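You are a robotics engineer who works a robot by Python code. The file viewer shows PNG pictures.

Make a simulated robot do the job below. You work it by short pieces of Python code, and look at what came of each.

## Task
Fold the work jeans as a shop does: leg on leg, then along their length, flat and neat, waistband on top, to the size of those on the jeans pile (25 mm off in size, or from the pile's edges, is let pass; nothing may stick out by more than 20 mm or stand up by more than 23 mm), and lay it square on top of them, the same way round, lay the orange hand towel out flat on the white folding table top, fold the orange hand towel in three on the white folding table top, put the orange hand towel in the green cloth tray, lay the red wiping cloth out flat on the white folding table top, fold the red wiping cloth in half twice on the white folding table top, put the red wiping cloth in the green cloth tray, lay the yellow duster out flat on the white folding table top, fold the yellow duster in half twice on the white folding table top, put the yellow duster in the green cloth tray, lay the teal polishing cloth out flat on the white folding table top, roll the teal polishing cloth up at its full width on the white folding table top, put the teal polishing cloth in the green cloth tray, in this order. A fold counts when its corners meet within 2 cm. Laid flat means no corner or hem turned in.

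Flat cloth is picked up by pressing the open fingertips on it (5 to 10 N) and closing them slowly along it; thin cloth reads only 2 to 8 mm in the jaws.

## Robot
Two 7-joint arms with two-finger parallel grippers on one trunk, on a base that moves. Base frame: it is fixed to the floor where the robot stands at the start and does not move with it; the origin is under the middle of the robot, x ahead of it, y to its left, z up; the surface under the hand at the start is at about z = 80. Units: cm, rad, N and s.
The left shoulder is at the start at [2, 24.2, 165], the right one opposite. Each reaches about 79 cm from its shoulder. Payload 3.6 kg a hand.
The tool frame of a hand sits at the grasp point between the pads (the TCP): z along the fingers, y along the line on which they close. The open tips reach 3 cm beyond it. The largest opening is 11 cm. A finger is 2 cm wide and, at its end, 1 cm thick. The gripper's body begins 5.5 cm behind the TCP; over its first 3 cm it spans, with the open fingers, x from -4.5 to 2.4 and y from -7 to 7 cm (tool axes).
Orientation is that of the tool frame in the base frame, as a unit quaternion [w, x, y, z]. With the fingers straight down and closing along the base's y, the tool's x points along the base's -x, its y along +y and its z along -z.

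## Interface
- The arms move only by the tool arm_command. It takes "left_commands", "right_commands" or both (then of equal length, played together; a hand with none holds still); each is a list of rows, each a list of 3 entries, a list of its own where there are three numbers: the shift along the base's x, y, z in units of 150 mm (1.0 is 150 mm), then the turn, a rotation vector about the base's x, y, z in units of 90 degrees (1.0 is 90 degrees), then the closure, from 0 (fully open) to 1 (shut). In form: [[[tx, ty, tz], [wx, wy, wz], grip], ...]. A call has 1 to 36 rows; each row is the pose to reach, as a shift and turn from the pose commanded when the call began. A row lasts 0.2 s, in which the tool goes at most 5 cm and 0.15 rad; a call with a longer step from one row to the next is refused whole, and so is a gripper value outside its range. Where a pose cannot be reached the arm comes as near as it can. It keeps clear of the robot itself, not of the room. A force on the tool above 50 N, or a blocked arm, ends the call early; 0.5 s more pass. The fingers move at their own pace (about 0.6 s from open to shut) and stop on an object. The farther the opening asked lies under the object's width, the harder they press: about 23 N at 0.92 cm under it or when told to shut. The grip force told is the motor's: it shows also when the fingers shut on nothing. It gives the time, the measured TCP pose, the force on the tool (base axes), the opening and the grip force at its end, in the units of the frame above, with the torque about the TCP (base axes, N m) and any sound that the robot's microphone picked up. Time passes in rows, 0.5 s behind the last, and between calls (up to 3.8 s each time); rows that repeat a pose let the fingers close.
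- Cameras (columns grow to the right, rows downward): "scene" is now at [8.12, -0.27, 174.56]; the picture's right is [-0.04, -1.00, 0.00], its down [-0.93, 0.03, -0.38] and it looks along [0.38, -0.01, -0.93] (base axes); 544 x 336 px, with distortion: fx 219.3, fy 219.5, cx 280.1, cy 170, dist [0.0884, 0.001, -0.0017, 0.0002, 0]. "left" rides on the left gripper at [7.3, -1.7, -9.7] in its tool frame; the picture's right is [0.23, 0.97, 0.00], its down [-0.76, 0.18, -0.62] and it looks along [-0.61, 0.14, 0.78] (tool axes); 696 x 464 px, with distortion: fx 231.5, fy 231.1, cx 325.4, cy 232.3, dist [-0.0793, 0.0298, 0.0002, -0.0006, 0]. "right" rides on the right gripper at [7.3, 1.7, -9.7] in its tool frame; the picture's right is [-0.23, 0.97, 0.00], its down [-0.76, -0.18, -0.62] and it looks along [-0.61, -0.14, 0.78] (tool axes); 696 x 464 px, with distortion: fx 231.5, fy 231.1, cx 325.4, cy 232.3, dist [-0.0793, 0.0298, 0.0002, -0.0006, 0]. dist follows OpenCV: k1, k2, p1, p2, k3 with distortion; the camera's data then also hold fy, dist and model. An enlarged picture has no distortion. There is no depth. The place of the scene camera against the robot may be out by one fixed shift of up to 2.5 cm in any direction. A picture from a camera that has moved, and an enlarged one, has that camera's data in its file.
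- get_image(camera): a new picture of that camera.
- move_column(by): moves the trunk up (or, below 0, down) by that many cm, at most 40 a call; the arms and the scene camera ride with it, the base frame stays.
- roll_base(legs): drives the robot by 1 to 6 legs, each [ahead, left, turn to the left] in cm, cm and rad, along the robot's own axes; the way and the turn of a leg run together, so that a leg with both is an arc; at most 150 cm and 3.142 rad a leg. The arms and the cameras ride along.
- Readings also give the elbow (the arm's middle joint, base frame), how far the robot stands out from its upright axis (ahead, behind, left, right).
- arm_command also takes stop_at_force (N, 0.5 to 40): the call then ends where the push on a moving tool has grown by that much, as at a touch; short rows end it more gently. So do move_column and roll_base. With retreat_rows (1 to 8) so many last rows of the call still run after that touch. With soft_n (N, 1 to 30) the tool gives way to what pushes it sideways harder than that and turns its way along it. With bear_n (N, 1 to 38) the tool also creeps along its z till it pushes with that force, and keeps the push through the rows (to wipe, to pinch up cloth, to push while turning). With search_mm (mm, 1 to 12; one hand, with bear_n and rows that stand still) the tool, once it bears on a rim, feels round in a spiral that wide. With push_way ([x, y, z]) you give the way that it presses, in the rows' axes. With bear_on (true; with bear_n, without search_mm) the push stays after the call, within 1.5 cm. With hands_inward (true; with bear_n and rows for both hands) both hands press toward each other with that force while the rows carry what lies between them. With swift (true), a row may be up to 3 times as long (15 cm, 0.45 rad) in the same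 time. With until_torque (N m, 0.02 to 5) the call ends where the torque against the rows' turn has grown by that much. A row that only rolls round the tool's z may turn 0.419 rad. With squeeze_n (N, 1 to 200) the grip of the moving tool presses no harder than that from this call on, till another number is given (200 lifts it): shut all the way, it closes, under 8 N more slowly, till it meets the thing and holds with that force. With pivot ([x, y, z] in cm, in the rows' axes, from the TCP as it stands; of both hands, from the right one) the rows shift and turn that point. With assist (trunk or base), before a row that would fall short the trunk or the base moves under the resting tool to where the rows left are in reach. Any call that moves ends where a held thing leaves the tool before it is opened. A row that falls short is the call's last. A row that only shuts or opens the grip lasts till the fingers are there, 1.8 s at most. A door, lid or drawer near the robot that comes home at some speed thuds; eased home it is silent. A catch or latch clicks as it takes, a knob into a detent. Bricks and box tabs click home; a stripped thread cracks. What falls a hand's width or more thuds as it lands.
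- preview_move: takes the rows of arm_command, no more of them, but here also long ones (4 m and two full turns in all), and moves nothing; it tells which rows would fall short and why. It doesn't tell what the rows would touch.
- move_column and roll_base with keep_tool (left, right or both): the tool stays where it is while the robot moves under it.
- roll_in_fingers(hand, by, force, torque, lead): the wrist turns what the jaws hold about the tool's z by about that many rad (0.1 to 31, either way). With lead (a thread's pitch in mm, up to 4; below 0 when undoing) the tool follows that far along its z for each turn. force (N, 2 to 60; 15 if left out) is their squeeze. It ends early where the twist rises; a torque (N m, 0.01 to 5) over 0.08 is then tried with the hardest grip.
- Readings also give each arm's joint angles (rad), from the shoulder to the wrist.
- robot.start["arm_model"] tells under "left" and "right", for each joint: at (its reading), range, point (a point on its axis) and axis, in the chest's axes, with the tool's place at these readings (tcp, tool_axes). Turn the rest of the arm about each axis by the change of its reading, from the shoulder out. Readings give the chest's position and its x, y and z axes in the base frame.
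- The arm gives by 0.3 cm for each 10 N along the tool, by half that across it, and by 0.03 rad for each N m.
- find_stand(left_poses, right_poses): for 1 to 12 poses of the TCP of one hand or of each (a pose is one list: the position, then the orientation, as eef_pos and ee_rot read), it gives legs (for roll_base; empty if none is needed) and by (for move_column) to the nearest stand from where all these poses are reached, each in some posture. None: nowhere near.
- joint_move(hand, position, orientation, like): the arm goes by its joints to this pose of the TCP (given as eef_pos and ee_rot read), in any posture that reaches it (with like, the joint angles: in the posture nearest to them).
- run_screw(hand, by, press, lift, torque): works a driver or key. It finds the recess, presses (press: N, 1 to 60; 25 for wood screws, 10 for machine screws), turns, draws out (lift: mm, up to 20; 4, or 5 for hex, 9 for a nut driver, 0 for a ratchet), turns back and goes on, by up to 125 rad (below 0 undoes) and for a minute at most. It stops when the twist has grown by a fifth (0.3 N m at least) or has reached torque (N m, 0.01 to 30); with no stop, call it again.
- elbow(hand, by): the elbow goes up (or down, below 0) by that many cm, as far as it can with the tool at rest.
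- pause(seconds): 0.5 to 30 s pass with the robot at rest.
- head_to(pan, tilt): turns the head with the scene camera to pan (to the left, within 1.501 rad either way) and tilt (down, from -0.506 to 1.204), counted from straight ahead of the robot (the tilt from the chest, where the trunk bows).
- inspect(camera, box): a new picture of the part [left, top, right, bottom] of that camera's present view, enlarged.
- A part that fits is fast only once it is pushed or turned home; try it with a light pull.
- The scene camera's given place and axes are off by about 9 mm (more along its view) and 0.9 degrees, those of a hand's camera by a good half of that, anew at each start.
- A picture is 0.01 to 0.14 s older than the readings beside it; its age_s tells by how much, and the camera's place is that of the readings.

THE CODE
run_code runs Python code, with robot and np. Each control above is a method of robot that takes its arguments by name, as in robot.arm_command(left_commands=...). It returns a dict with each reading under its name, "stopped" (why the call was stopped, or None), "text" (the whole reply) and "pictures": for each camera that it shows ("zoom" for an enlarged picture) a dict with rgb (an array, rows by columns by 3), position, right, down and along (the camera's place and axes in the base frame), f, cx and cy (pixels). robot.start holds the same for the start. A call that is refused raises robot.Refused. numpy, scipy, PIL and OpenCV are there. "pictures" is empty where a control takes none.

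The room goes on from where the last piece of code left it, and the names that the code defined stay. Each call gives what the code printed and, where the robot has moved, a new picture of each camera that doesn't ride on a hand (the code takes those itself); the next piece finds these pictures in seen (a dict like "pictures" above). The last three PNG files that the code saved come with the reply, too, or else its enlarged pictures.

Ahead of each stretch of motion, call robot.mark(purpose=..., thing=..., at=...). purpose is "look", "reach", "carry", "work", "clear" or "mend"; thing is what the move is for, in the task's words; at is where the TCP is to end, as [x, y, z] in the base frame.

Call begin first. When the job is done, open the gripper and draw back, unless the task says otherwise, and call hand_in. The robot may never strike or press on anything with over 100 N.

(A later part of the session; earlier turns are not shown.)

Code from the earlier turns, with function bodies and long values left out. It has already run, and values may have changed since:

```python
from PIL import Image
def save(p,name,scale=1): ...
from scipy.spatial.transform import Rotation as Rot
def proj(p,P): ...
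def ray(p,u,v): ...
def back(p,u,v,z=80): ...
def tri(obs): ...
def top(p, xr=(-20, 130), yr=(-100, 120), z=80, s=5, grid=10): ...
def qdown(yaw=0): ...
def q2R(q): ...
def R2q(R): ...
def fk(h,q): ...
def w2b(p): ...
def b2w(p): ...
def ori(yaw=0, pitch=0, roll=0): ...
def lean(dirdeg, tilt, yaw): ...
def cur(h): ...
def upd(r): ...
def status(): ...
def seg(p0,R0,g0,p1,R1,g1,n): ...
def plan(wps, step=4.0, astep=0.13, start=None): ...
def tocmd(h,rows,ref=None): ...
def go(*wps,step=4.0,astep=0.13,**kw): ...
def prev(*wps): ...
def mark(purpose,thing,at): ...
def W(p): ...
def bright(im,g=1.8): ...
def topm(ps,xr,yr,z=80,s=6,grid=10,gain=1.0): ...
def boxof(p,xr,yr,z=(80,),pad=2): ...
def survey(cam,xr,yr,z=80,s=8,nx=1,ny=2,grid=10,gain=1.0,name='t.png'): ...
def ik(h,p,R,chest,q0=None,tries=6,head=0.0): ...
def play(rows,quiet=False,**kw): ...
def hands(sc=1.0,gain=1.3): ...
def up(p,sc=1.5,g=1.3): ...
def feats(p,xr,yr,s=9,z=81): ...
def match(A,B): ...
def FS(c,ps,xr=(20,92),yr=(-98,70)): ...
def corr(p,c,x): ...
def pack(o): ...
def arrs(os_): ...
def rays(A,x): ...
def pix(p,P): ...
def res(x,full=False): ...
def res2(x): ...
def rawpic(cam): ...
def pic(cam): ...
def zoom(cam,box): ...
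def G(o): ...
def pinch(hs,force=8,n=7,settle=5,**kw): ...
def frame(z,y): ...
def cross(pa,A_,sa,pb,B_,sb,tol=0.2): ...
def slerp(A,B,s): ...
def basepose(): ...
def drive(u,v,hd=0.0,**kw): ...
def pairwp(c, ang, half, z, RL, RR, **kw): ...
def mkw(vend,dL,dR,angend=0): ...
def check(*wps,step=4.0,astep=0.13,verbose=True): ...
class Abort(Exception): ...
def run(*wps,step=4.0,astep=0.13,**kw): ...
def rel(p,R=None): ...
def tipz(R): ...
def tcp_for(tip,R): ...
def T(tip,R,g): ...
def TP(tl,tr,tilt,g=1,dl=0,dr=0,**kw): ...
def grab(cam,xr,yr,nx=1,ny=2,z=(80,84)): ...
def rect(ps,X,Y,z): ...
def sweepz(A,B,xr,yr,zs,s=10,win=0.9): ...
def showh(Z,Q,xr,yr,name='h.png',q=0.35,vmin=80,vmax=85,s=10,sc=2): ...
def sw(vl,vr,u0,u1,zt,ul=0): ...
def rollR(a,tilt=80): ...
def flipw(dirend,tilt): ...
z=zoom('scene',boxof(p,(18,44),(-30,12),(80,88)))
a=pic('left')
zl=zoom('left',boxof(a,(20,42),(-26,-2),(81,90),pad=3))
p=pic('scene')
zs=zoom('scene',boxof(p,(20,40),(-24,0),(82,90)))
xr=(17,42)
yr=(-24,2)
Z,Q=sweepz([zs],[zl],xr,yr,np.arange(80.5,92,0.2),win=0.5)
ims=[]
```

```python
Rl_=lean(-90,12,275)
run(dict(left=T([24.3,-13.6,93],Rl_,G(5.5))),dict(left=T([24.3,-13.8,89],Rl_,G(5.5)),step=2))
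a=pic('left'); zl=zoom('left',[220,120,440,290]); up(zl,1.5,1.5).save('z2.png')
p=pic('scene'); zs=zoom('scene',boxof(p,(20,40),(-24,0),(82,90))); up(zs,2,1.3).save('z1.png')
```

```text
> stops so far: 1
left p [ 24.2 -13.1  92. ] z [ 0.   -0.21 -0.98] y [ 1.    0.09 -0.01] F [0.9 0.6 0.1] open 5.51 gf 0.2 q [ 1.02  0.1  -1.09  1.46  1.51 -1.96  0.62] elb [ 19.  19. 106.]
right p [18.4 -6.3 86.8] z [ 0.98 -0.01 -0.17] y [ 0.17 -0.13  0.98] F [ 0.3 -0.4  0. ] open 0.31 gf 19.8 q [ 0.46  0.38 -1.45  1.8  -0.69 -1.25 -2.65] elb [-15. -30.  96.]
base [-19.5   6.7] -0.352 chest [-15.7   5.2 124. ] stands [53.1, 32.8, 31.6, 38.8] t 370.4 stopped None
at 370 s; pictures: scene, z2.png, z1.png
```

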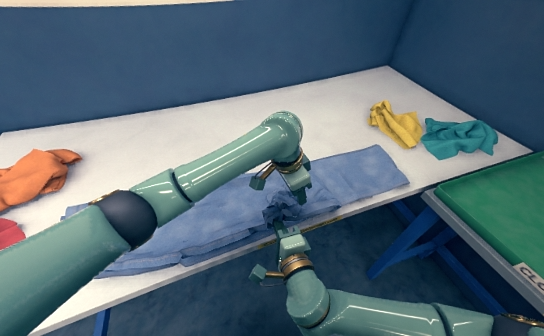

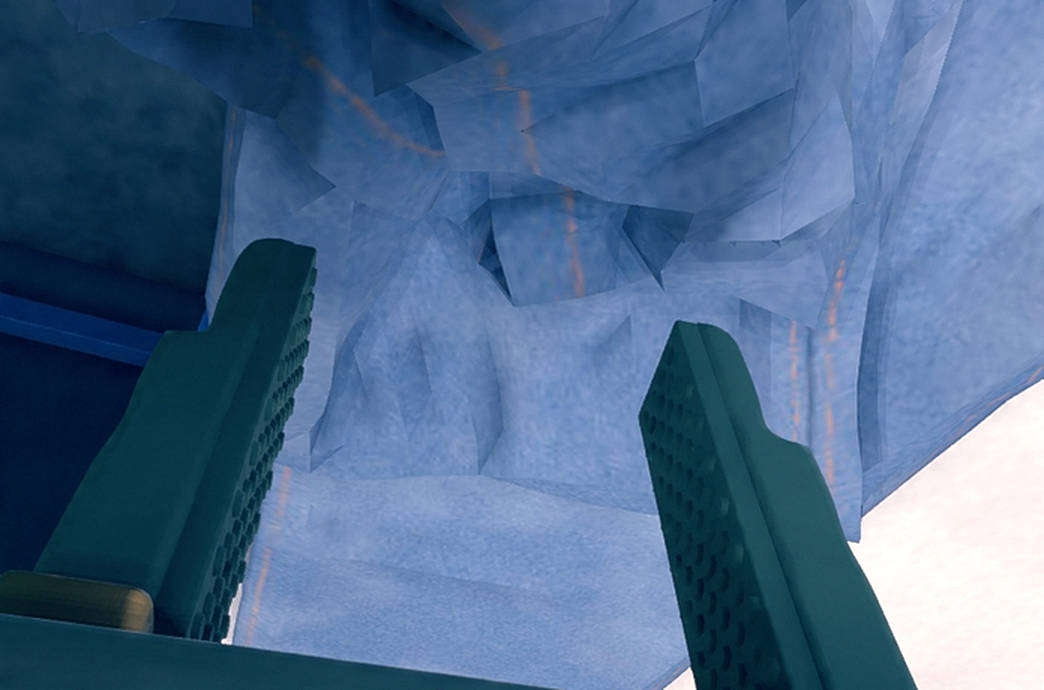

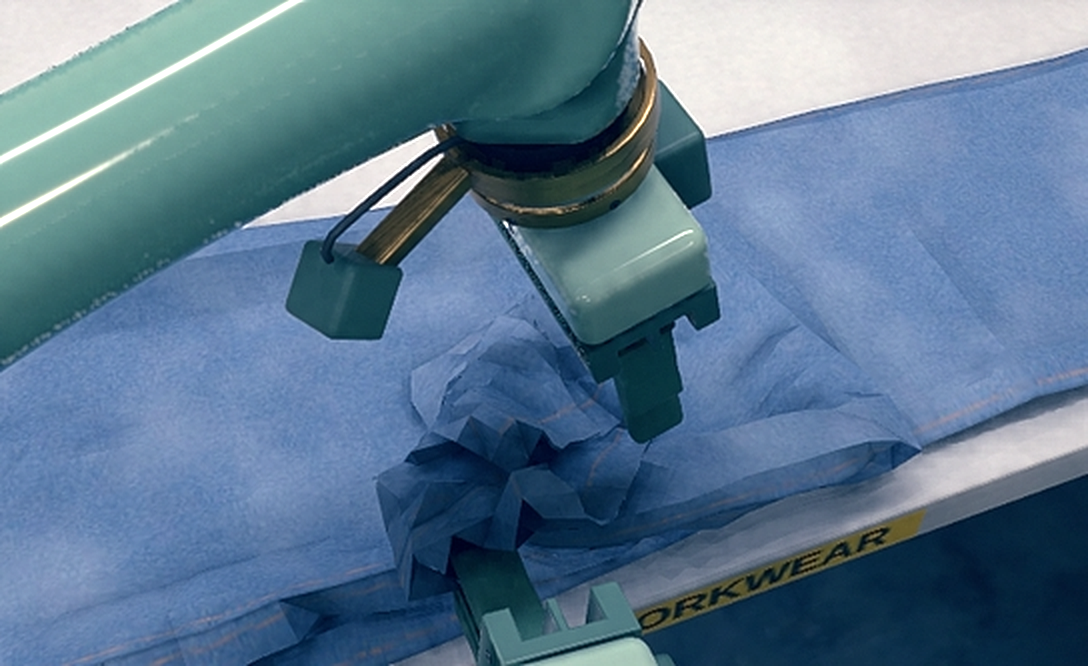

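```python
print([np.round(back(zl,512/1.5,305/1.5,z),1) for z in (84.5,85.5)],np.round(back(zl,660/1.5,288/1.5,84.5),1))
run(dict(left=T([25.6,-14.6,84.2],Rl_,G(5.2)),step=1.5),dict(left=(None,None,1),n=7),dict(left=(),n=2))
mark('work','work jeans',[36,2,90])
run(dict(left=T([27,-12,89],Rl_,1),step=2),dict(left=T([31,-3,91],lean(-90,0,275),1),step=2))
a=pic('left'); up(a,1.5,1.5).save('z2.png')
p=pic('scene'); zs=zoom('scene',boxof(p,(18,42),(-26,10),(82,92))); up(zs,2,1.3).save('z1.png')
```

```text
[array([ 25.2, -16.6,  84.5]), array([ 25. , -15.7,  85.5])] [ 28.  -15.   84.5]
  > stops so far: 1
left p [ 25.6 -13.9  86.9] z [ 0.   -0.21 -0.98] y [ 1.    0.08 -0.02] F [-0.  -0.1 -0.1] open 0.0 gf 3.6 q [ 0.97  0.05 -1.09  1.28  1.37 -1.78  0.42] elb [ 17.  18. 105.]
right p [18.4 -6.3 86.8] z [ 0.98 -0.01 -0.17] y [ 0.17 -0.13  0.98] F [-0.3  0.6  0.4] open 0.31 gf 20.3 q [ 0.46  0.38 -1.45  1.8  -0.69 -1.25 -2.65] elb [-15. -30.  96.]
base [-19.5   6.7] -0.352 chest [-15.7   5.2 124. ] stands [54.9, 32.8, 30.8, 38.8] t 374.1 stopped None
  > stops so far: 1
left p [31.1 -3.  94.2] z [-0.  0. -1.] y [ 1.    0.08 -0.  ] F [-0.6 -0.2  0. ] open 0.0 gf 3.7 q [ 1.13  0.3  -1.1   1.48  1.81 -2.22  0.64] elb [ 22.  24. 109.]
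right p [18.4 -6.4 86.8] z [ 0.98 -0.01 -0.17] y [ 0.17 -0.13  0.98] F [-0.2  0.9  0.4] open 0.31 gf 19.7 q [ 0.46  0.38 -1.45  1.8  -0.69 -1.25 -2.65] elb [-15. -30.  96.]
base [-19.5   6.7] -0.352 chest [-15.7   5.2 123.9] stands [56.4, 32.8, 38.4, 38.8] t 376.2 stopped None
at 376 s; pictures: scene, z2.png, z1.png
```

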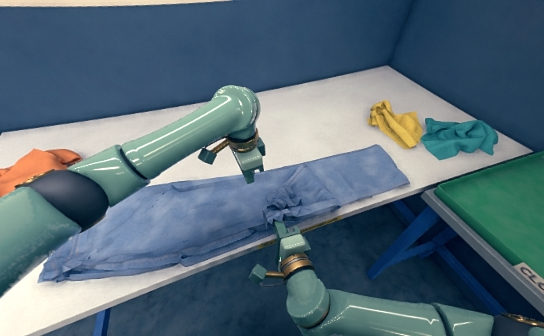

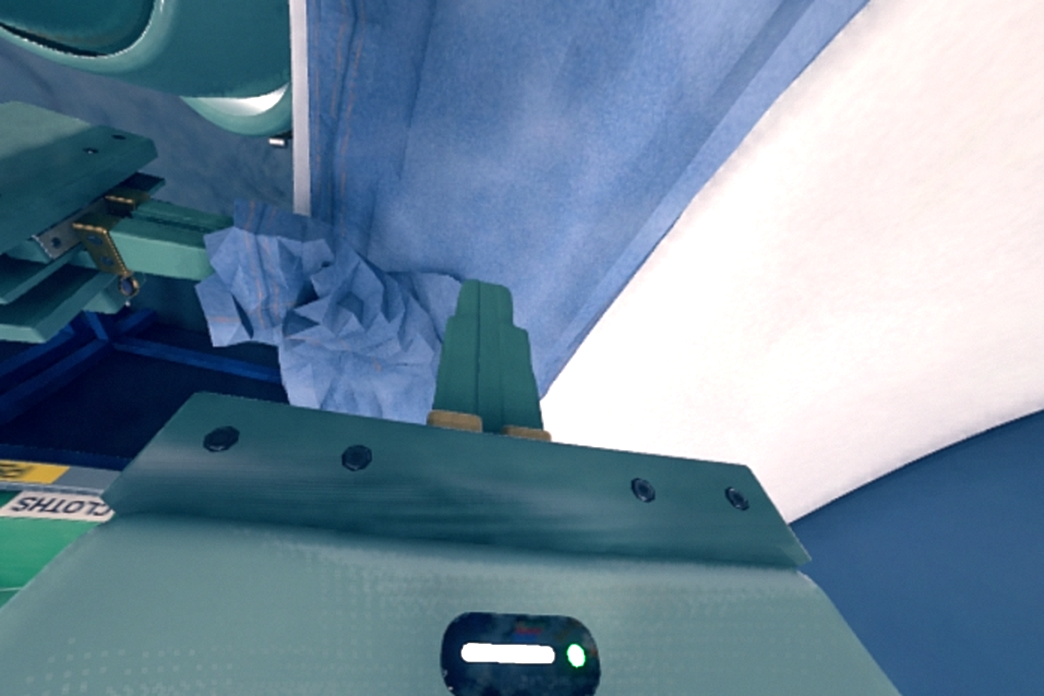

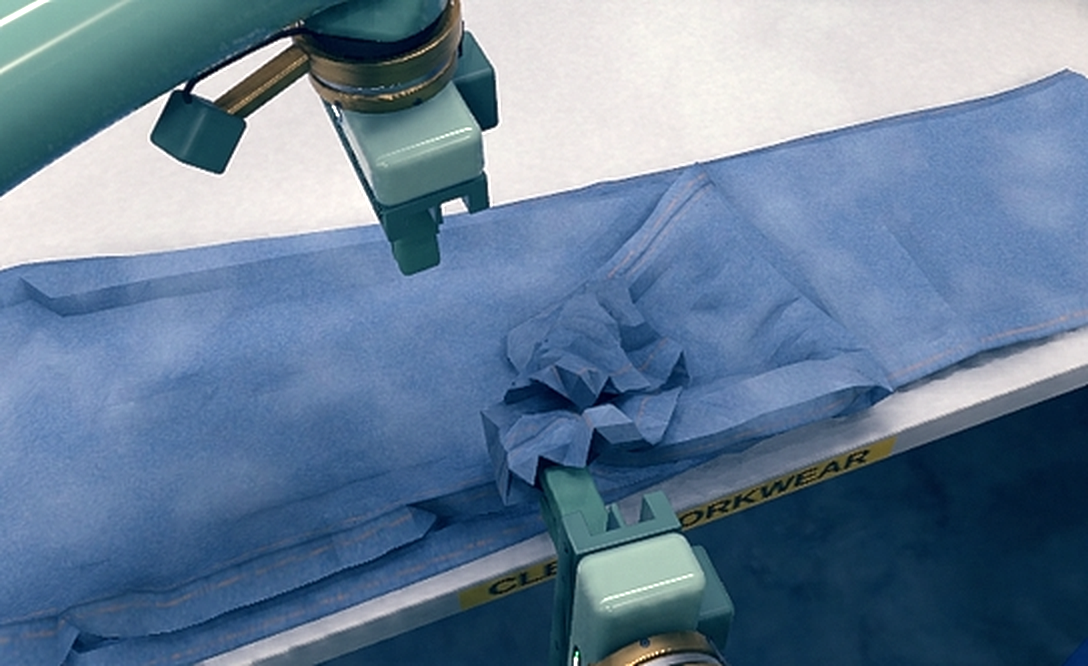

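```python
Sp={'K1':(683,352),'K2':(689,380),'K3':(668,378),'n1':(680,391),'n2':(657,444),'f1':(655,389),'f2':(620,394)}
Lp={'a':(512,305),'b':(480,262),'c':(492,199),'d':(660,288),'e':(626,205),'f':(445,170),'g':(432,105),'h':(410,88),'i':(580,297)}
cross(zs,Sp,2,zl,Lp,1.5,0.25)
z=zoom('scene',boxof(p,(21,31),(-19,-8),(83,88))); up(z,2,1.4).save('z1.png')
```

```text
K1 [('b', [24.1, -14.8, 85.8], 0.13), ('e', [28.5, -17.4, 78.2], 0.13)]
K2 [('c', [24.3, -15.6, 82.4], 0.04)]
K3 [('c', [23.9, -14.1, 84.4], 0.15), ('f', [23.0, -13.4, 85.5], 0.21)]
n1 [('f', [23.1, -14.3, 83.9], 0.06)]
n2 []
f1 [('f', [22.8, -12.7, 85.9], 0.21)]
f2 [('h', [21.9, -10.3, 88.0], 0.17)]
at 376 s; pictures: z1.png
```

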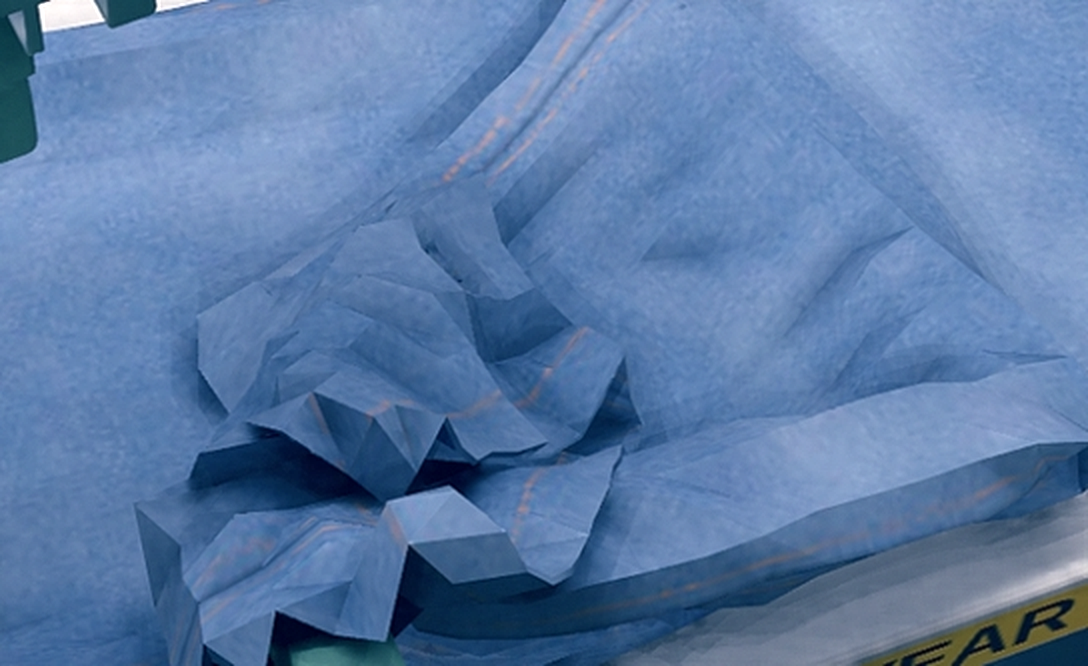

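```python
mark('mend','work jeans',[33,5,86])
Rl_=lean(-90,5,275); g=G(4)
run(dict(left=T([27.5,-19,90],Rl_,g)),dict(left=T([27.5,-19,83.4],Rl_,g),step=2),dict(left=T([29,-8,83.2],Rl_,g),step=1.5),dict(left=T([33,5,82.6],Rl_,g),step=1.5),dict(left=T([33,8,90],Rl_,g),step=3),dict(left=T([33,14,95],Rl_,g),step=3))
a=pic('left'); zl=zoom('left',boxof(a,(18,42),(-20,10),(81,90),pad=3)); up(zl,1.5,1.5).save('z2.png')
p=pic('scene'); zs=zoom('scene',boxof(p,(18,42),(-26,10),(82,92))); up(zs,2,1.3).save('z1.png')
```

```text
> stops so far: 1
left p [32.8 14.1 98.1] z [-0.   -0.09 -1.  ] y [ 1.    0.09 -0.01] F [0.9 1.  0.5] open 4.01 gf 0.0 q [ 1.06  0.86 -0.97  1.86  1.96 -2.09  0.43] elb [ 20.  42. 112.]
right p [18.4 -6.3 86.8] z [ 0.99 -0.01 -0.17] y [ 0.17 -0.13  0.98] F [ 0.2  0.2 -0.7] open 0.3 gf 20.3 q [ 0.46  0.38 -1.45  1.8  -0.69 -1.25 -2.65] elb [-15. -30.  96.]
base [-19.5   6.7] -0.352 chest [-15.7   5.2 124. ] stands [52.2, 32.8, 53.9, 38.8] t 383.3 stopped None
at 383 s; pictures: scene, z2.png, z1.png
```

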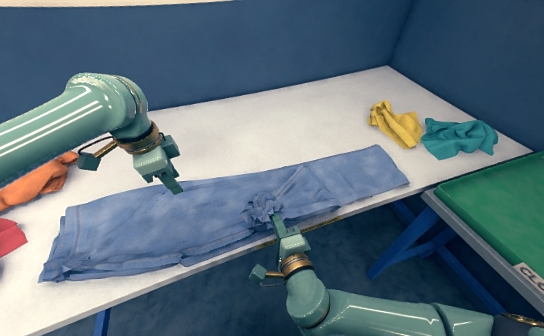

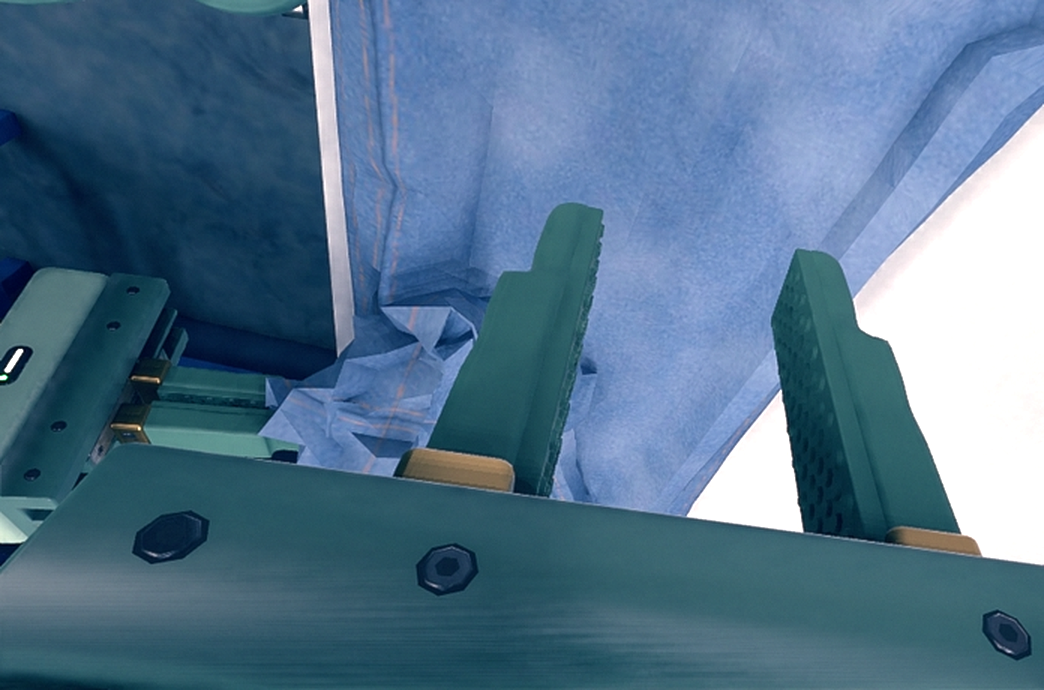

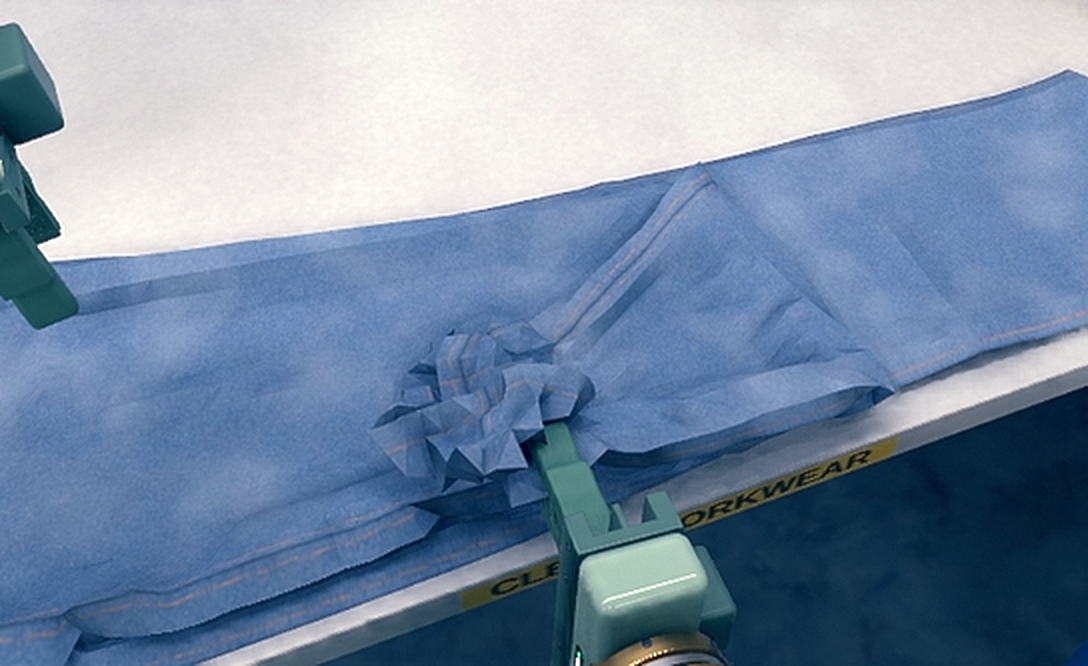

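```python
zs=zoom('scene',boxof(p,(19,31),(-11,4),(83,88))); up(zs,2,1.4).save('z1.png')
zr=zoom('right',[230,60,480,260]); up(zr,1.5,2.0).save('z2.png')
```

```text
at 383 s; pictures: z1.png, z2.png
```

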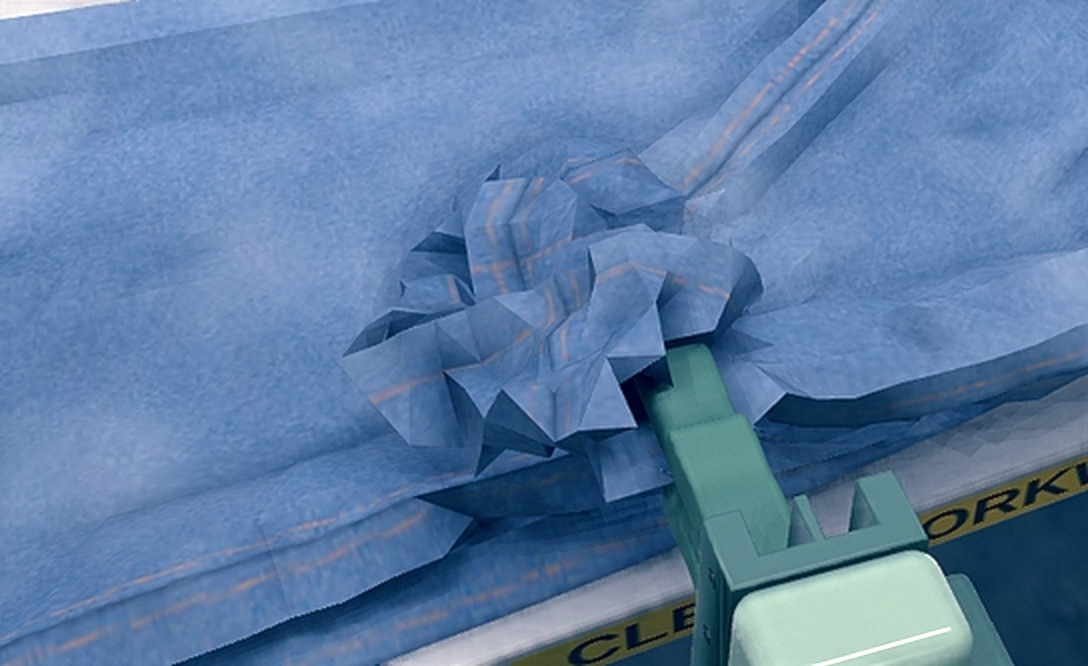

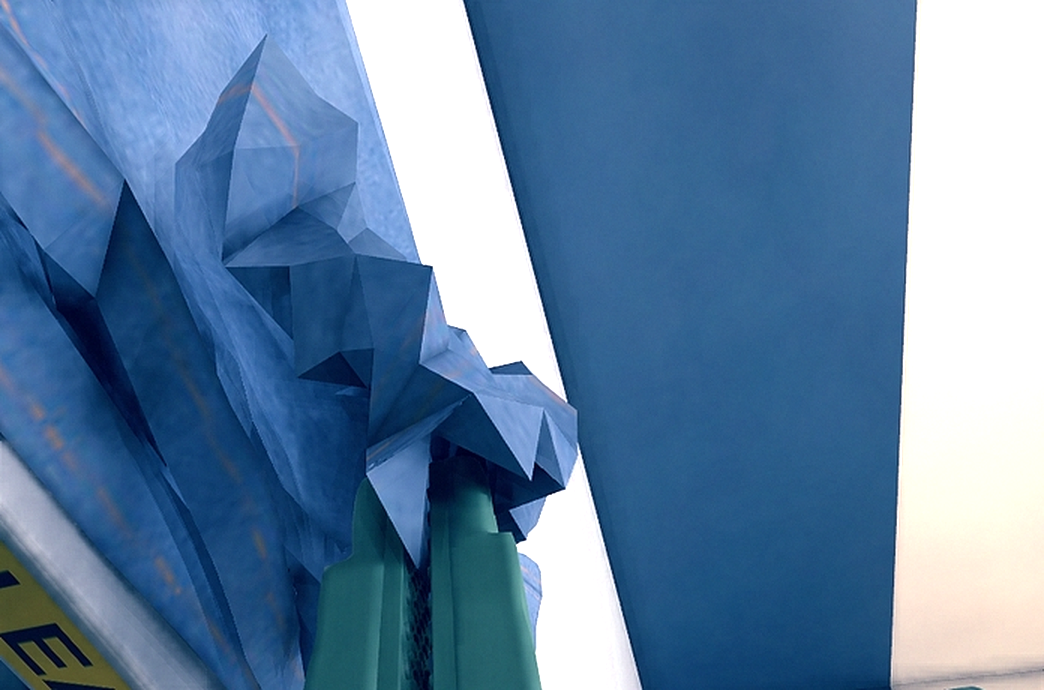

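```python
print([np.round(back(zs,520/2,180/2,z),1) for z in (84,85,86,87)])
mark('reach','work jeans',[27,-3,86])
Rl_=lean(-90,3,272)
run(dict(left=T([27.5,-1,93],Rl_,G(4.5)),step=3))
a=pic('left'); zl=zoom('left',[230,110,430,270]); up(zl,1.5,1.5).save('z2.png')
p=pic('scene'); zs=zoom('scene',boxof(p,(19,31),(-11,4),(83,88))); up(zs,2,1.4).save('z1.png')
```

```text
[array([30.7, -4.5, 84. ]), array([30. , -4.3, 85. ]), array([29.3, -4.2, 86. ]), array([28.6, -4.1, 87. ])]
  > stops so far: 1
left p [27.4 -0.8 95.8] z [ 0.   -0.05 -1.  ] y [ 1.    0.04 -0.  ] F [ 0.3  0.5 -0.3] open 4.52 gf 0.0 q [ 1.16  0.44 -1.18  1.74  1.87 -2.14  0.72] elb [ 23.  28. 110.]
right p [18.4 -6.3 86.8] z [ 0.99 -0.01 -0.17] y [ 0.17 -0.13  0.98] F [-0.9  0.5 -0.2] open 0.3 gf 19.5 q [ 0.46  0.38 -1.45  1.8  -0.69 -1.25 -2.65] elb [-15. -30.  96.]
base [-19.5   6.7] -0.35 chest [-15.7   5.3 124. ] stands [52.2, 32.8, 42.2, 38.8] t 385.1 stopped None
at 386 s; pictures: scene, z2.png, z1.png
```

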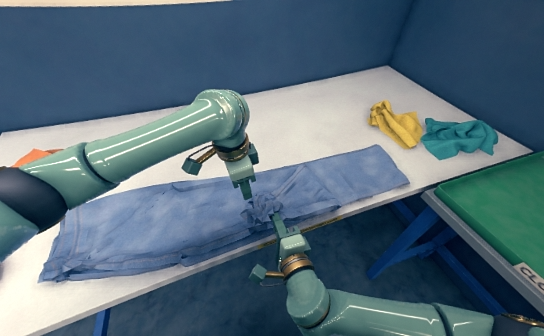

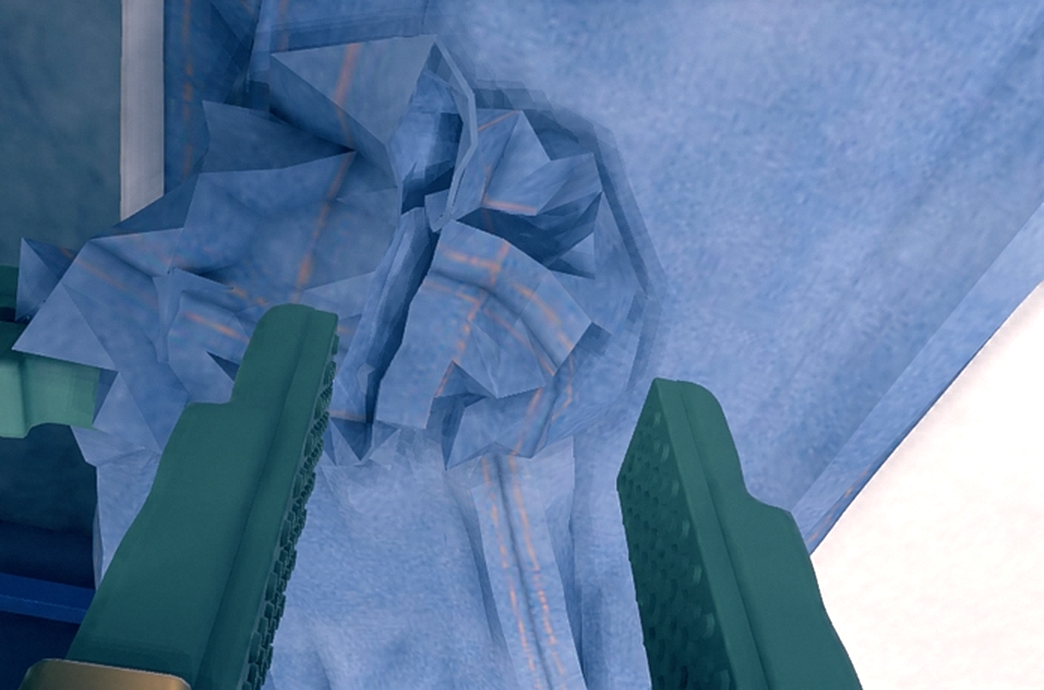

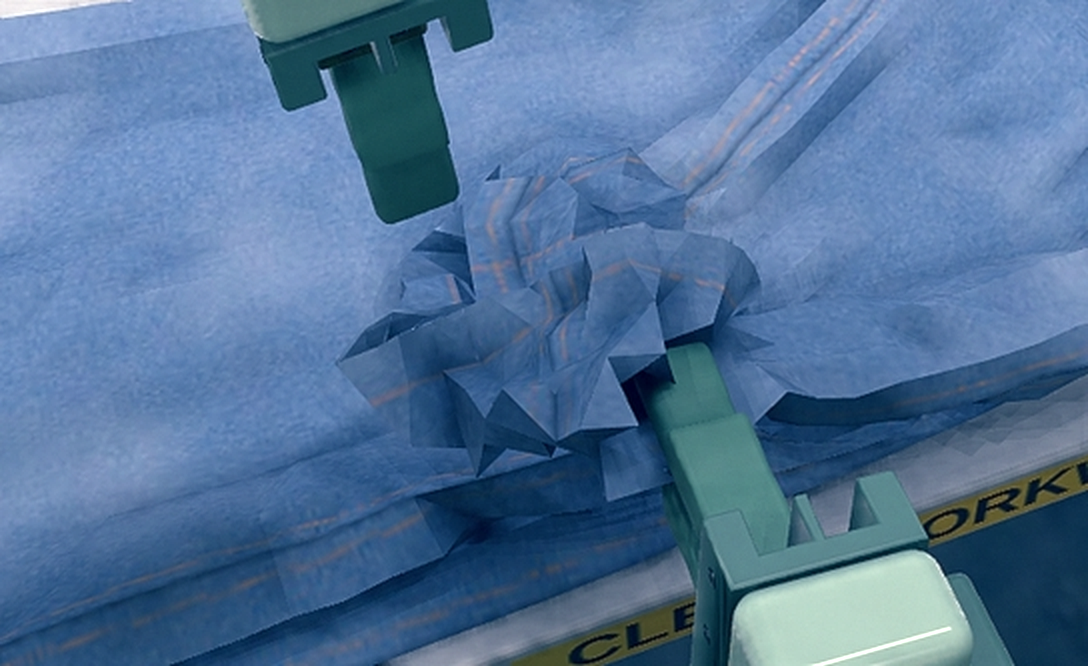

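```python
status()
up(zs,2).save('a.png'); up(zl,1.5).save('b.png')
```

```text
left p [27.4 -0.8 95.8] z [ 0.   -0.05 -1.  ] y [ 1.    0.04 -0.  ] F [ 0.3  0.5 -0.3] open 4.52 gf 0.0 q [ 1.16  0.44 -1.18  1.74  1.87 -2.14  0.72] elb [ 23.  28. 110.]
right p [18.4 -6.3 86.8] z [ 0.99 -0.01 -0.17] y [ 0.17 -0.13  0.98] F [-0.9  0.5 -0.2] open 0.3 gf 19.5 q [ 0.46  0.38 -1.45  1.8  -0.69 -1.25 -2.65] elb [-15. -30.  96.]
base [-19.5   6.7] -0.35 chest [-15.7   5.3 124. ] stands [52.2, 32.8, 42.2, 38.8] t 385.1 stopped None
at 386 s; pictures: a.png, b.png
```

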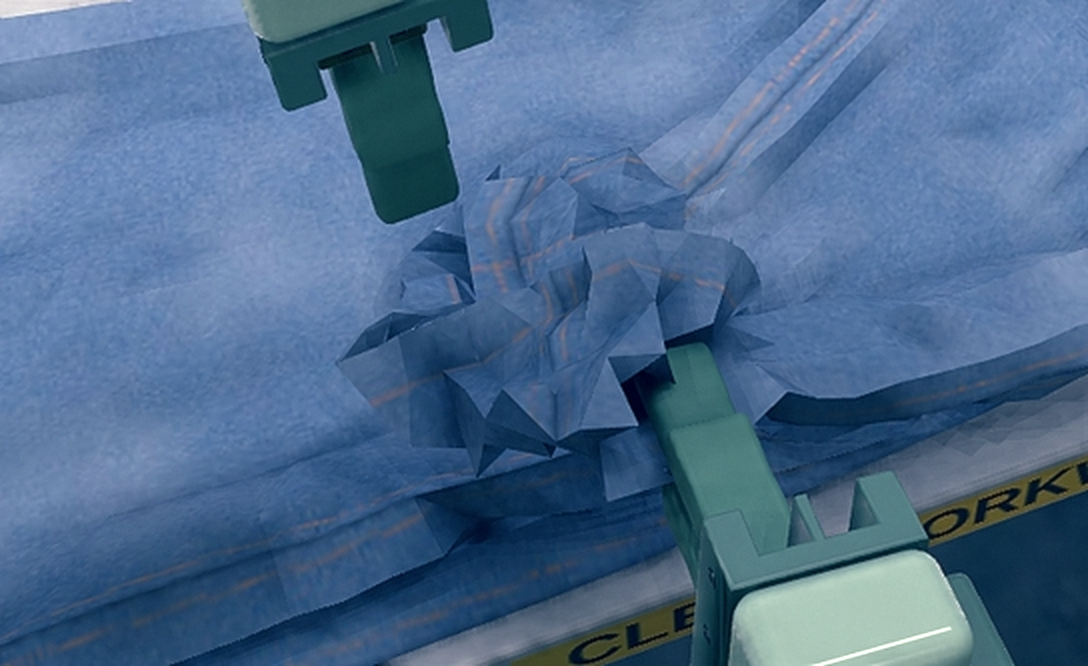

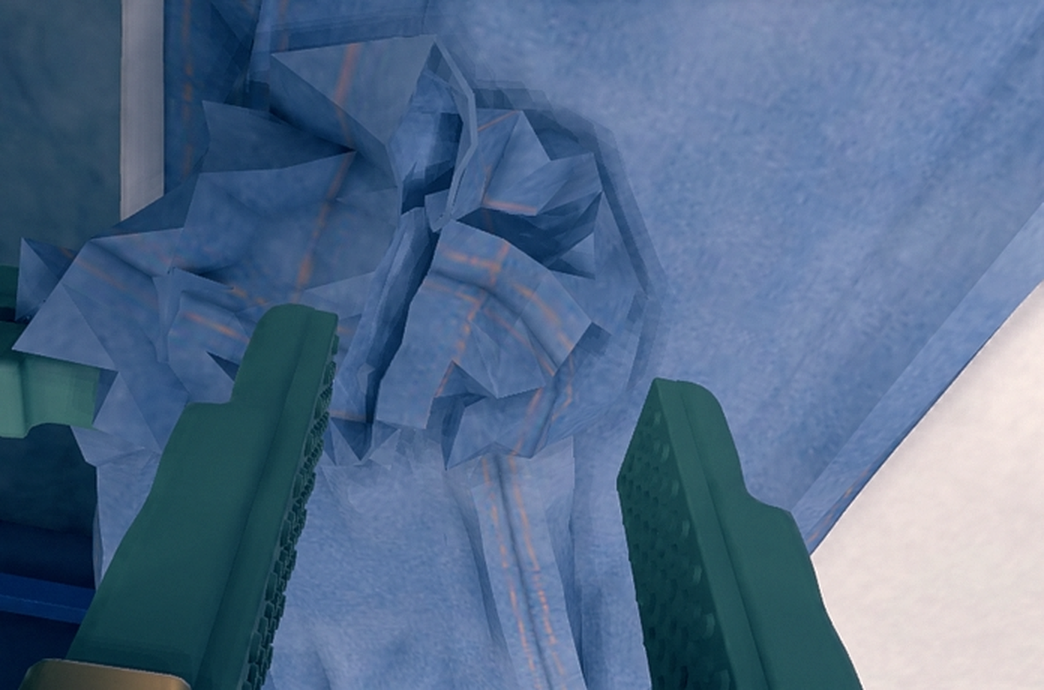

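```python
cross(zs,{'stitchX1':(503,265),'stitchX2':(520,262),'bendA':(497,180),'bendB':(545,178),'edge':(510,292)},2,zl,{'x1':(500,255),'x2':(487,293),'bendA':(588,322),'bendB':(553,375),'edge':(440,260),'edge0':(447,222)},1.5,tol=0.5)
```

```text
stitchX1 [('x1', [28.2, -3.1, 83.5], 0.11), ('x2', [27.8, -3.3, 84.5], 0.25), ('edge', [26.8, -2.8, 85.5], 0.25)]
stitchX2 [('x1', [28.4, -3.6, 82.9], 0.28), ('x2', [28.0, -3.7, 84.0], 0.1), ('edge', [27.0, -3.2, 85.0], 0.42)]
bendA [('bendA', [30.6, -3.8, 84.4], 0.06), ('bendB', [29.4, -3.7, 86.6], 0.33)]
bendB [('bendA', [31.3, -5.2, 82.2], 0.39), ('bendB', [30.1, -5.1, 84.6], 0.05)]
edge [('x1', [28.2, -3.4, 82.3], 0.17), ('edge', [26.8, -3.0, 84.5], 0.01), ('edge0', [26.9, -2.8, 83.7], 0.37)]
at 386 s; pictures: none, as the robot has not moved
```

```python
mark('reach','work jeans (hem of top leg)',(28.7,-3.5,85.6))
run(dict(left=((28.7,-3.3,89.5),Rl_,G(4.5))),dict(left=((28.7,-3.3,85.6),Rl_,G(4.5)),step=2),quiet=True)
status()
go(dict(left=(None,None,1),n=5),dict(left=(),n=1))
p=pic('left'); up(p,1.5).save('b.png')
```

```text
> stops so far: 1
left p [28.6 -3.3 85.6] z [ 0.   -0.05 -1.  ] y [ 1.    0.03 -0.  ] F [-0.8 -0.3  0.3] open 4.52 gf 0.0 q [ 0.97  0.3  -1.14  1.44  1.52 -1.92  0.41] elb [ 20.  25. 105.]
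right p [18.4 -6.3 86.8] z [ 0.98 -0.01 -0.17] y [ 0.17 -0.13  0.98] F [-0.1  0.7 -0.2] open 0.31 gf 19.6 q [ 0.46  0.38 -1.45  1.8  -0.69 -1.25 -2.65] elb [-15. -30.  96.]
base [-19.5   6.7] -0.352 chest [-15.7   5.3 124. ] stands [54.3, 32.8, 38.3, 38.8] t 386.9 stopped None
  > stops so far: 1
left p [28.8 -3.2 85.7] z [-0.   -0.05 -1.  ] y [ 1.    0.03 -0.  ] F [0.8 0.5 0. ] open 0.36 gf 23.3 q [ 0.97  0.3  -1.14  1.44  1.52 -1.92  0.4 ] elb [ 19.  25. 105.]
right p [18.4 -6.3 86.8] z [ 0.98 -0.01 -0.17] y [ 0.17 -0.13  0.98] F [-0.7  0.2 -0.3] open 0.3 gf 19.9 q [ 0.46  0.38 -1.45  1.8  -0.69 -1.25 -2.65] elb [-15. -30.  96.]
base [-19.5   6.7] -0.352 chest [-15.7   5.3 124. ] stands [54.4, 32.8, 38.4, 38.8] t 389.4 stopped None
at 389 s; pictures: scene, b.png
```

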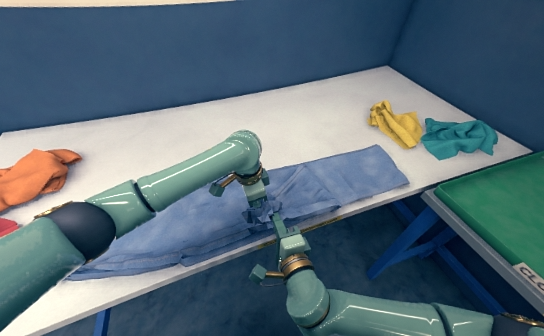

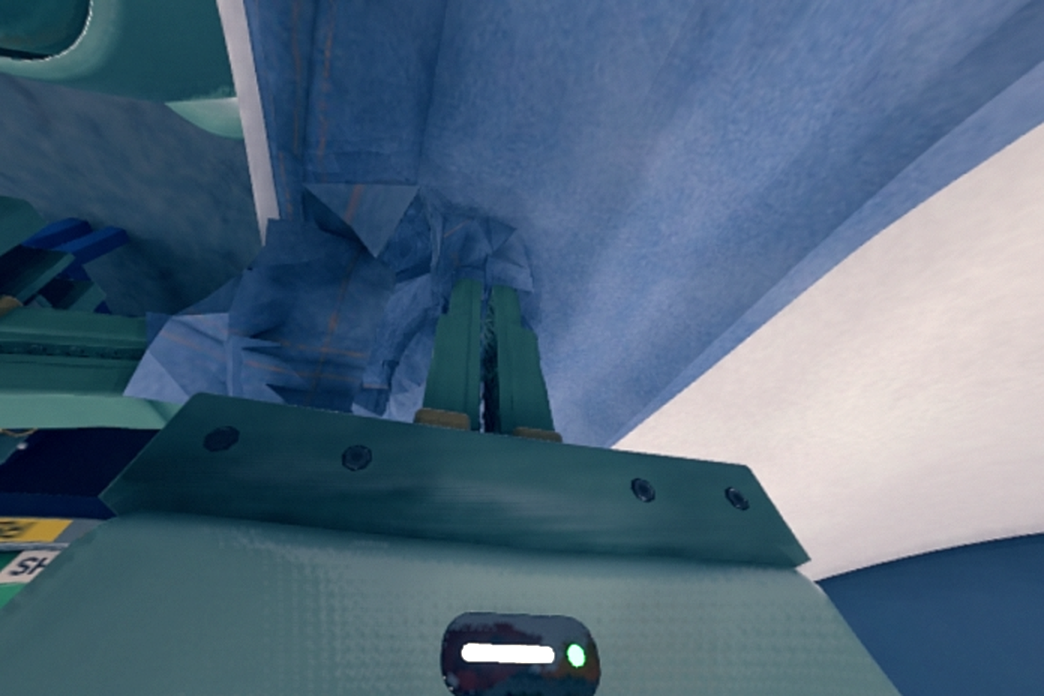

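```python
mark('work','work jeans (spread hem of top leg)',(38,3.5,88))
run(dict(left=((31.5,-1.0,89),lean(-90,3,272),1),step=2),dict(left=((38,3.5,88.3),lean(-90,3,280),1),step=2),stop_at_force=5)
ps=survey('scene',(12,52),(-35,20),z=82,s=16,ny=1,gain=1.3)
a,b=hands()
```

```text
> stops so far: 1 | stopped in row 6 (left hand): the force on the tool changed by as much as was asked; the commanded pose now lies on the row's line, as far along as the tool got
STOPPED stopped in row 6 (left hand): the force on the tool changed by as much as was asked; the commanded pose now lies on the row's line, as far along as the tool got
left p [34.6  1.2 88.7] z [-0.01 -0.07 -1.  ] y [ 0.99  0.11 -0.01] F [-2.3 -3.   0.6] open 0.43 gf 23.5 q [ 1.03  0.4  -1.07  1.39  1.62 -1.94  0.33] elb [ 21.  28. 107.]
right p [18.6 -6.2 86.9] z [ 0.99 -0.01 -0.17] y [ 0.17 -0.13  0.98] F [ 3.4  2.4 -0.7] open 0.3 gf 19.7 q [ 0.46  0.37 -1.45  1.79 -0.68 -1.25 -2.65] elb [-15. -30.  96.]
base [-19.5   6.7] -0.352 chest [-15.7   5.3 124. ] stands [58.4, 32.8, 41.8, 38.6] t 393.9 stopped stopped in row 6 (left hand): the force on the tool changed by as much as was asked; the commanded pose now lies on the row's line, as far along as the tool got
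at 394 s; pictures: scene, t.png, hands.png
```

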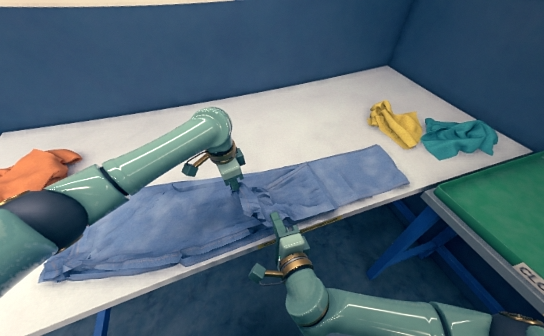

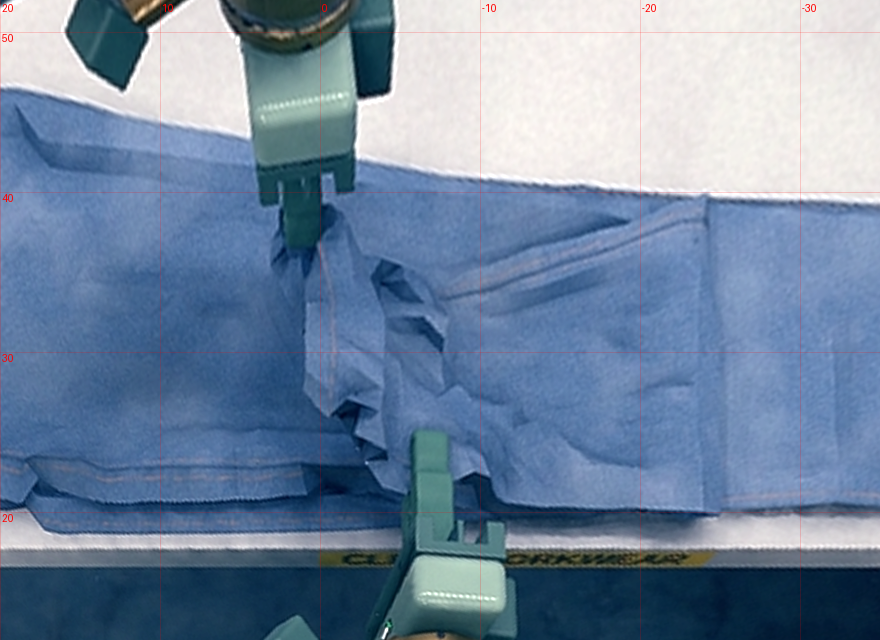

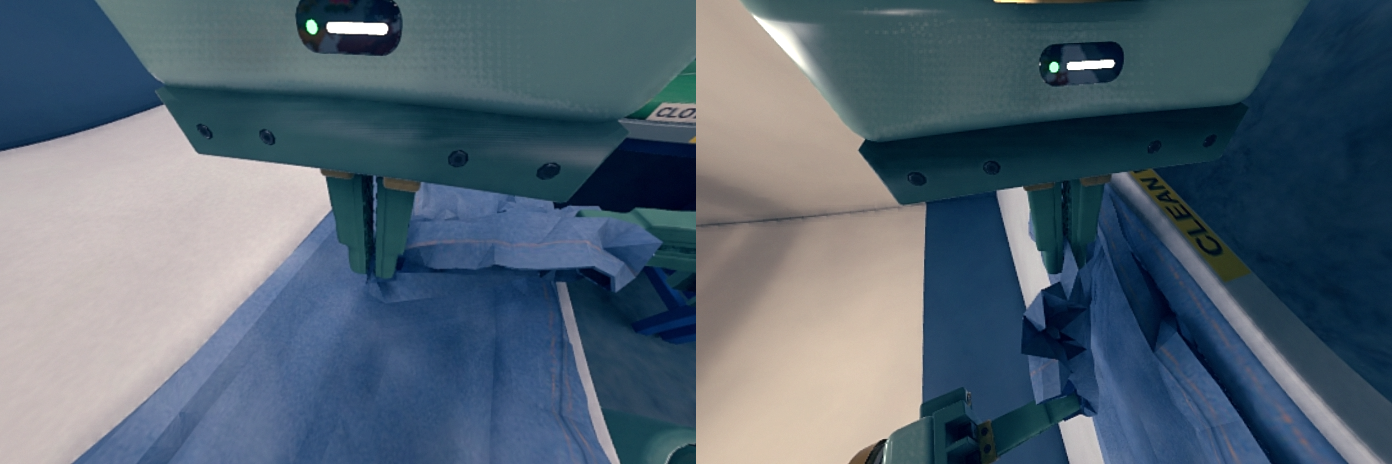

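```python
p=pic('scene'); zs=zoom('scene',boxof(p,(17,38),(-14,6),(82,88))); up(zs,2).save('a.png')
zr=zoom('right',[230,20,430,200]); up(zr,1.5,1.8).save('b.png')
zl=zoom('left',[20,130,360,330]); up(zl,1.5,1.5).save('c.png')
```

```text
at 394 s; pictures: a.png, b.png, c.png
```

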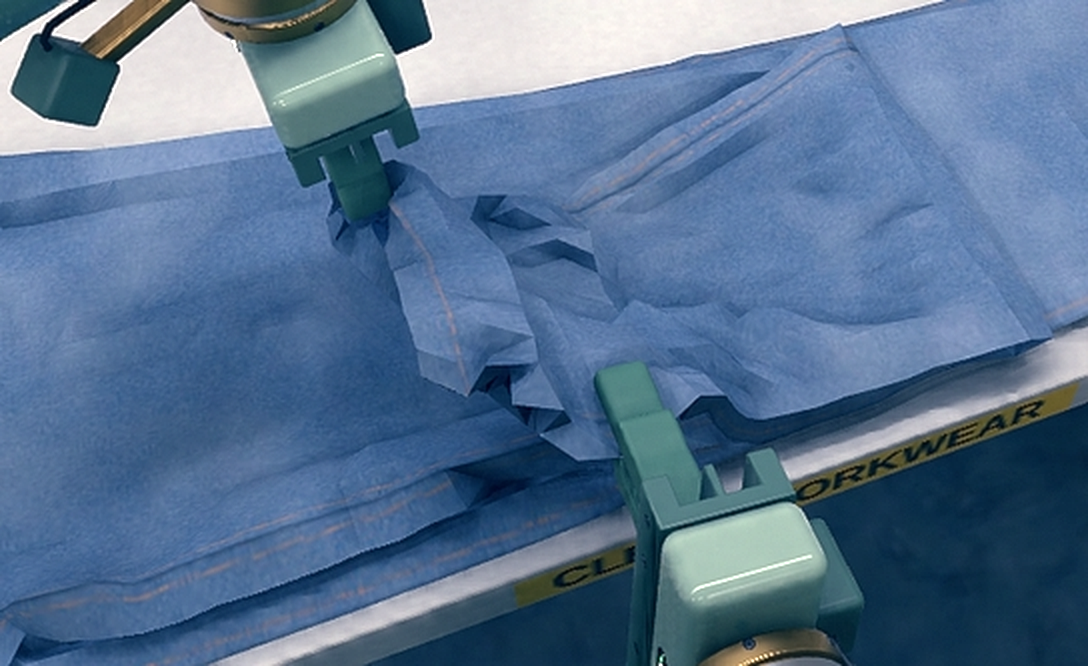

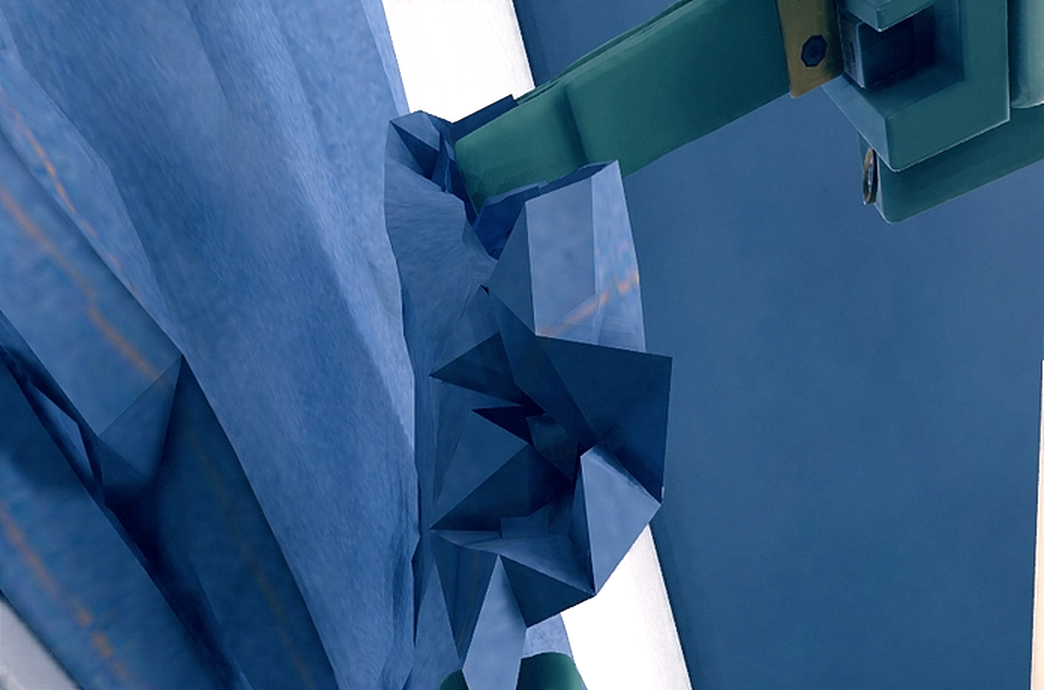

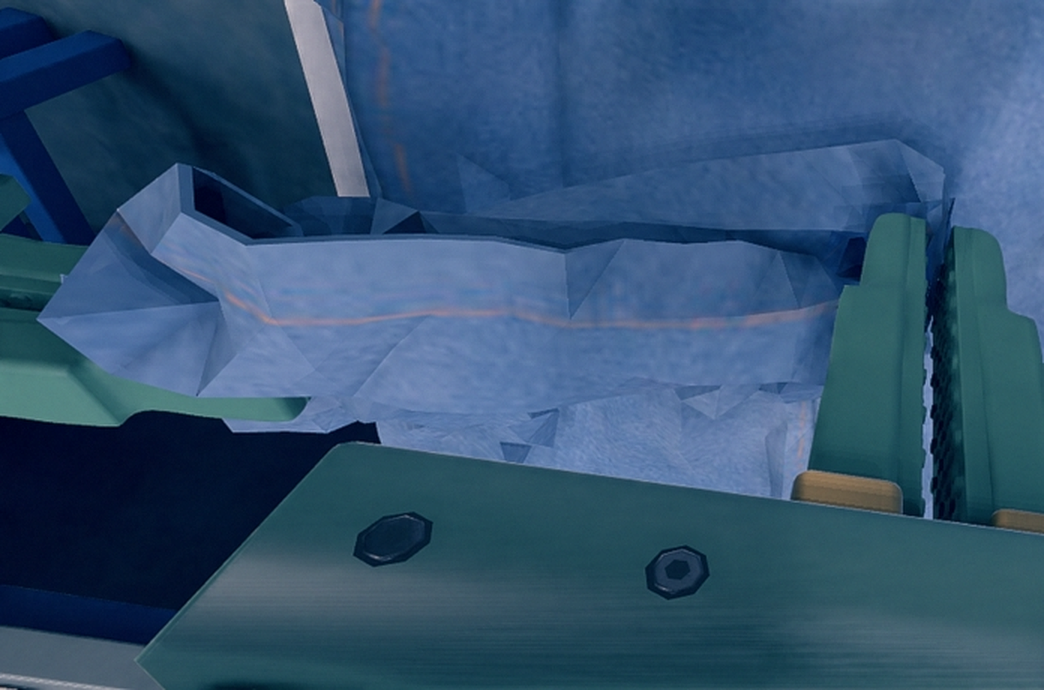

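```python
mark('work','work jeans (straighten top leg)',(37,5.5,88))
pr,Rr=cur('right')
run(dict(right=(None,None,G(3)),left=(),n=2),
    dict(right=(pr+[-5,0,0],Rr,G(4)),left=((35.3,2.5,88.7),lean(-90,3,275),1),step=2.5),
    dict(right=(pr+[-7,3,2],Rr,G(5)),left=((37.3,5.5,88.2),lean(-90,3,272),1),step=1.5))
p=pic('scene'); zs=zoom('scene',boxof(p,(17,42),(-26,10),(82,88))); up(zs,2).save('a.png')
ps=survey('scene',(12,52),(-35,20),z=82,s=16,ny=1,gain=1.3)
a,b=hands()
```

```text
> stops so far: 1
left p [37.5  5.4 88.2] z [ 0.   -0.05 -1.  ] y [1.   0.03 0.  ] F [-0.2 -0.  -1. ] open 0.34 gf 23.4 q [ 1.02  0.48 -1.03  1.35  1.61 -1.92  0.14] elb [ 21.  30. 107.]
right p [11.5 -3.2 88.8] z [ 0.99 -0.01 -0.17] y [ 0.17 -0.13  0.98] F [-0.4  0.1  0.9] open 4.99 gf 0.1 q [ 0.83  0.29 -2.06  1.97 -0.21 -2.   -2.15] elb [ -6. -31. 100.]
base [-19.5   6.7] -0.352 chest [-15.7   5.3 124. ] stands [59.6, 32.8, 44.1, 37.2] t 397.1 stopped None
at 397 s; pictures: scene, a.png, t.png, hands.png
```

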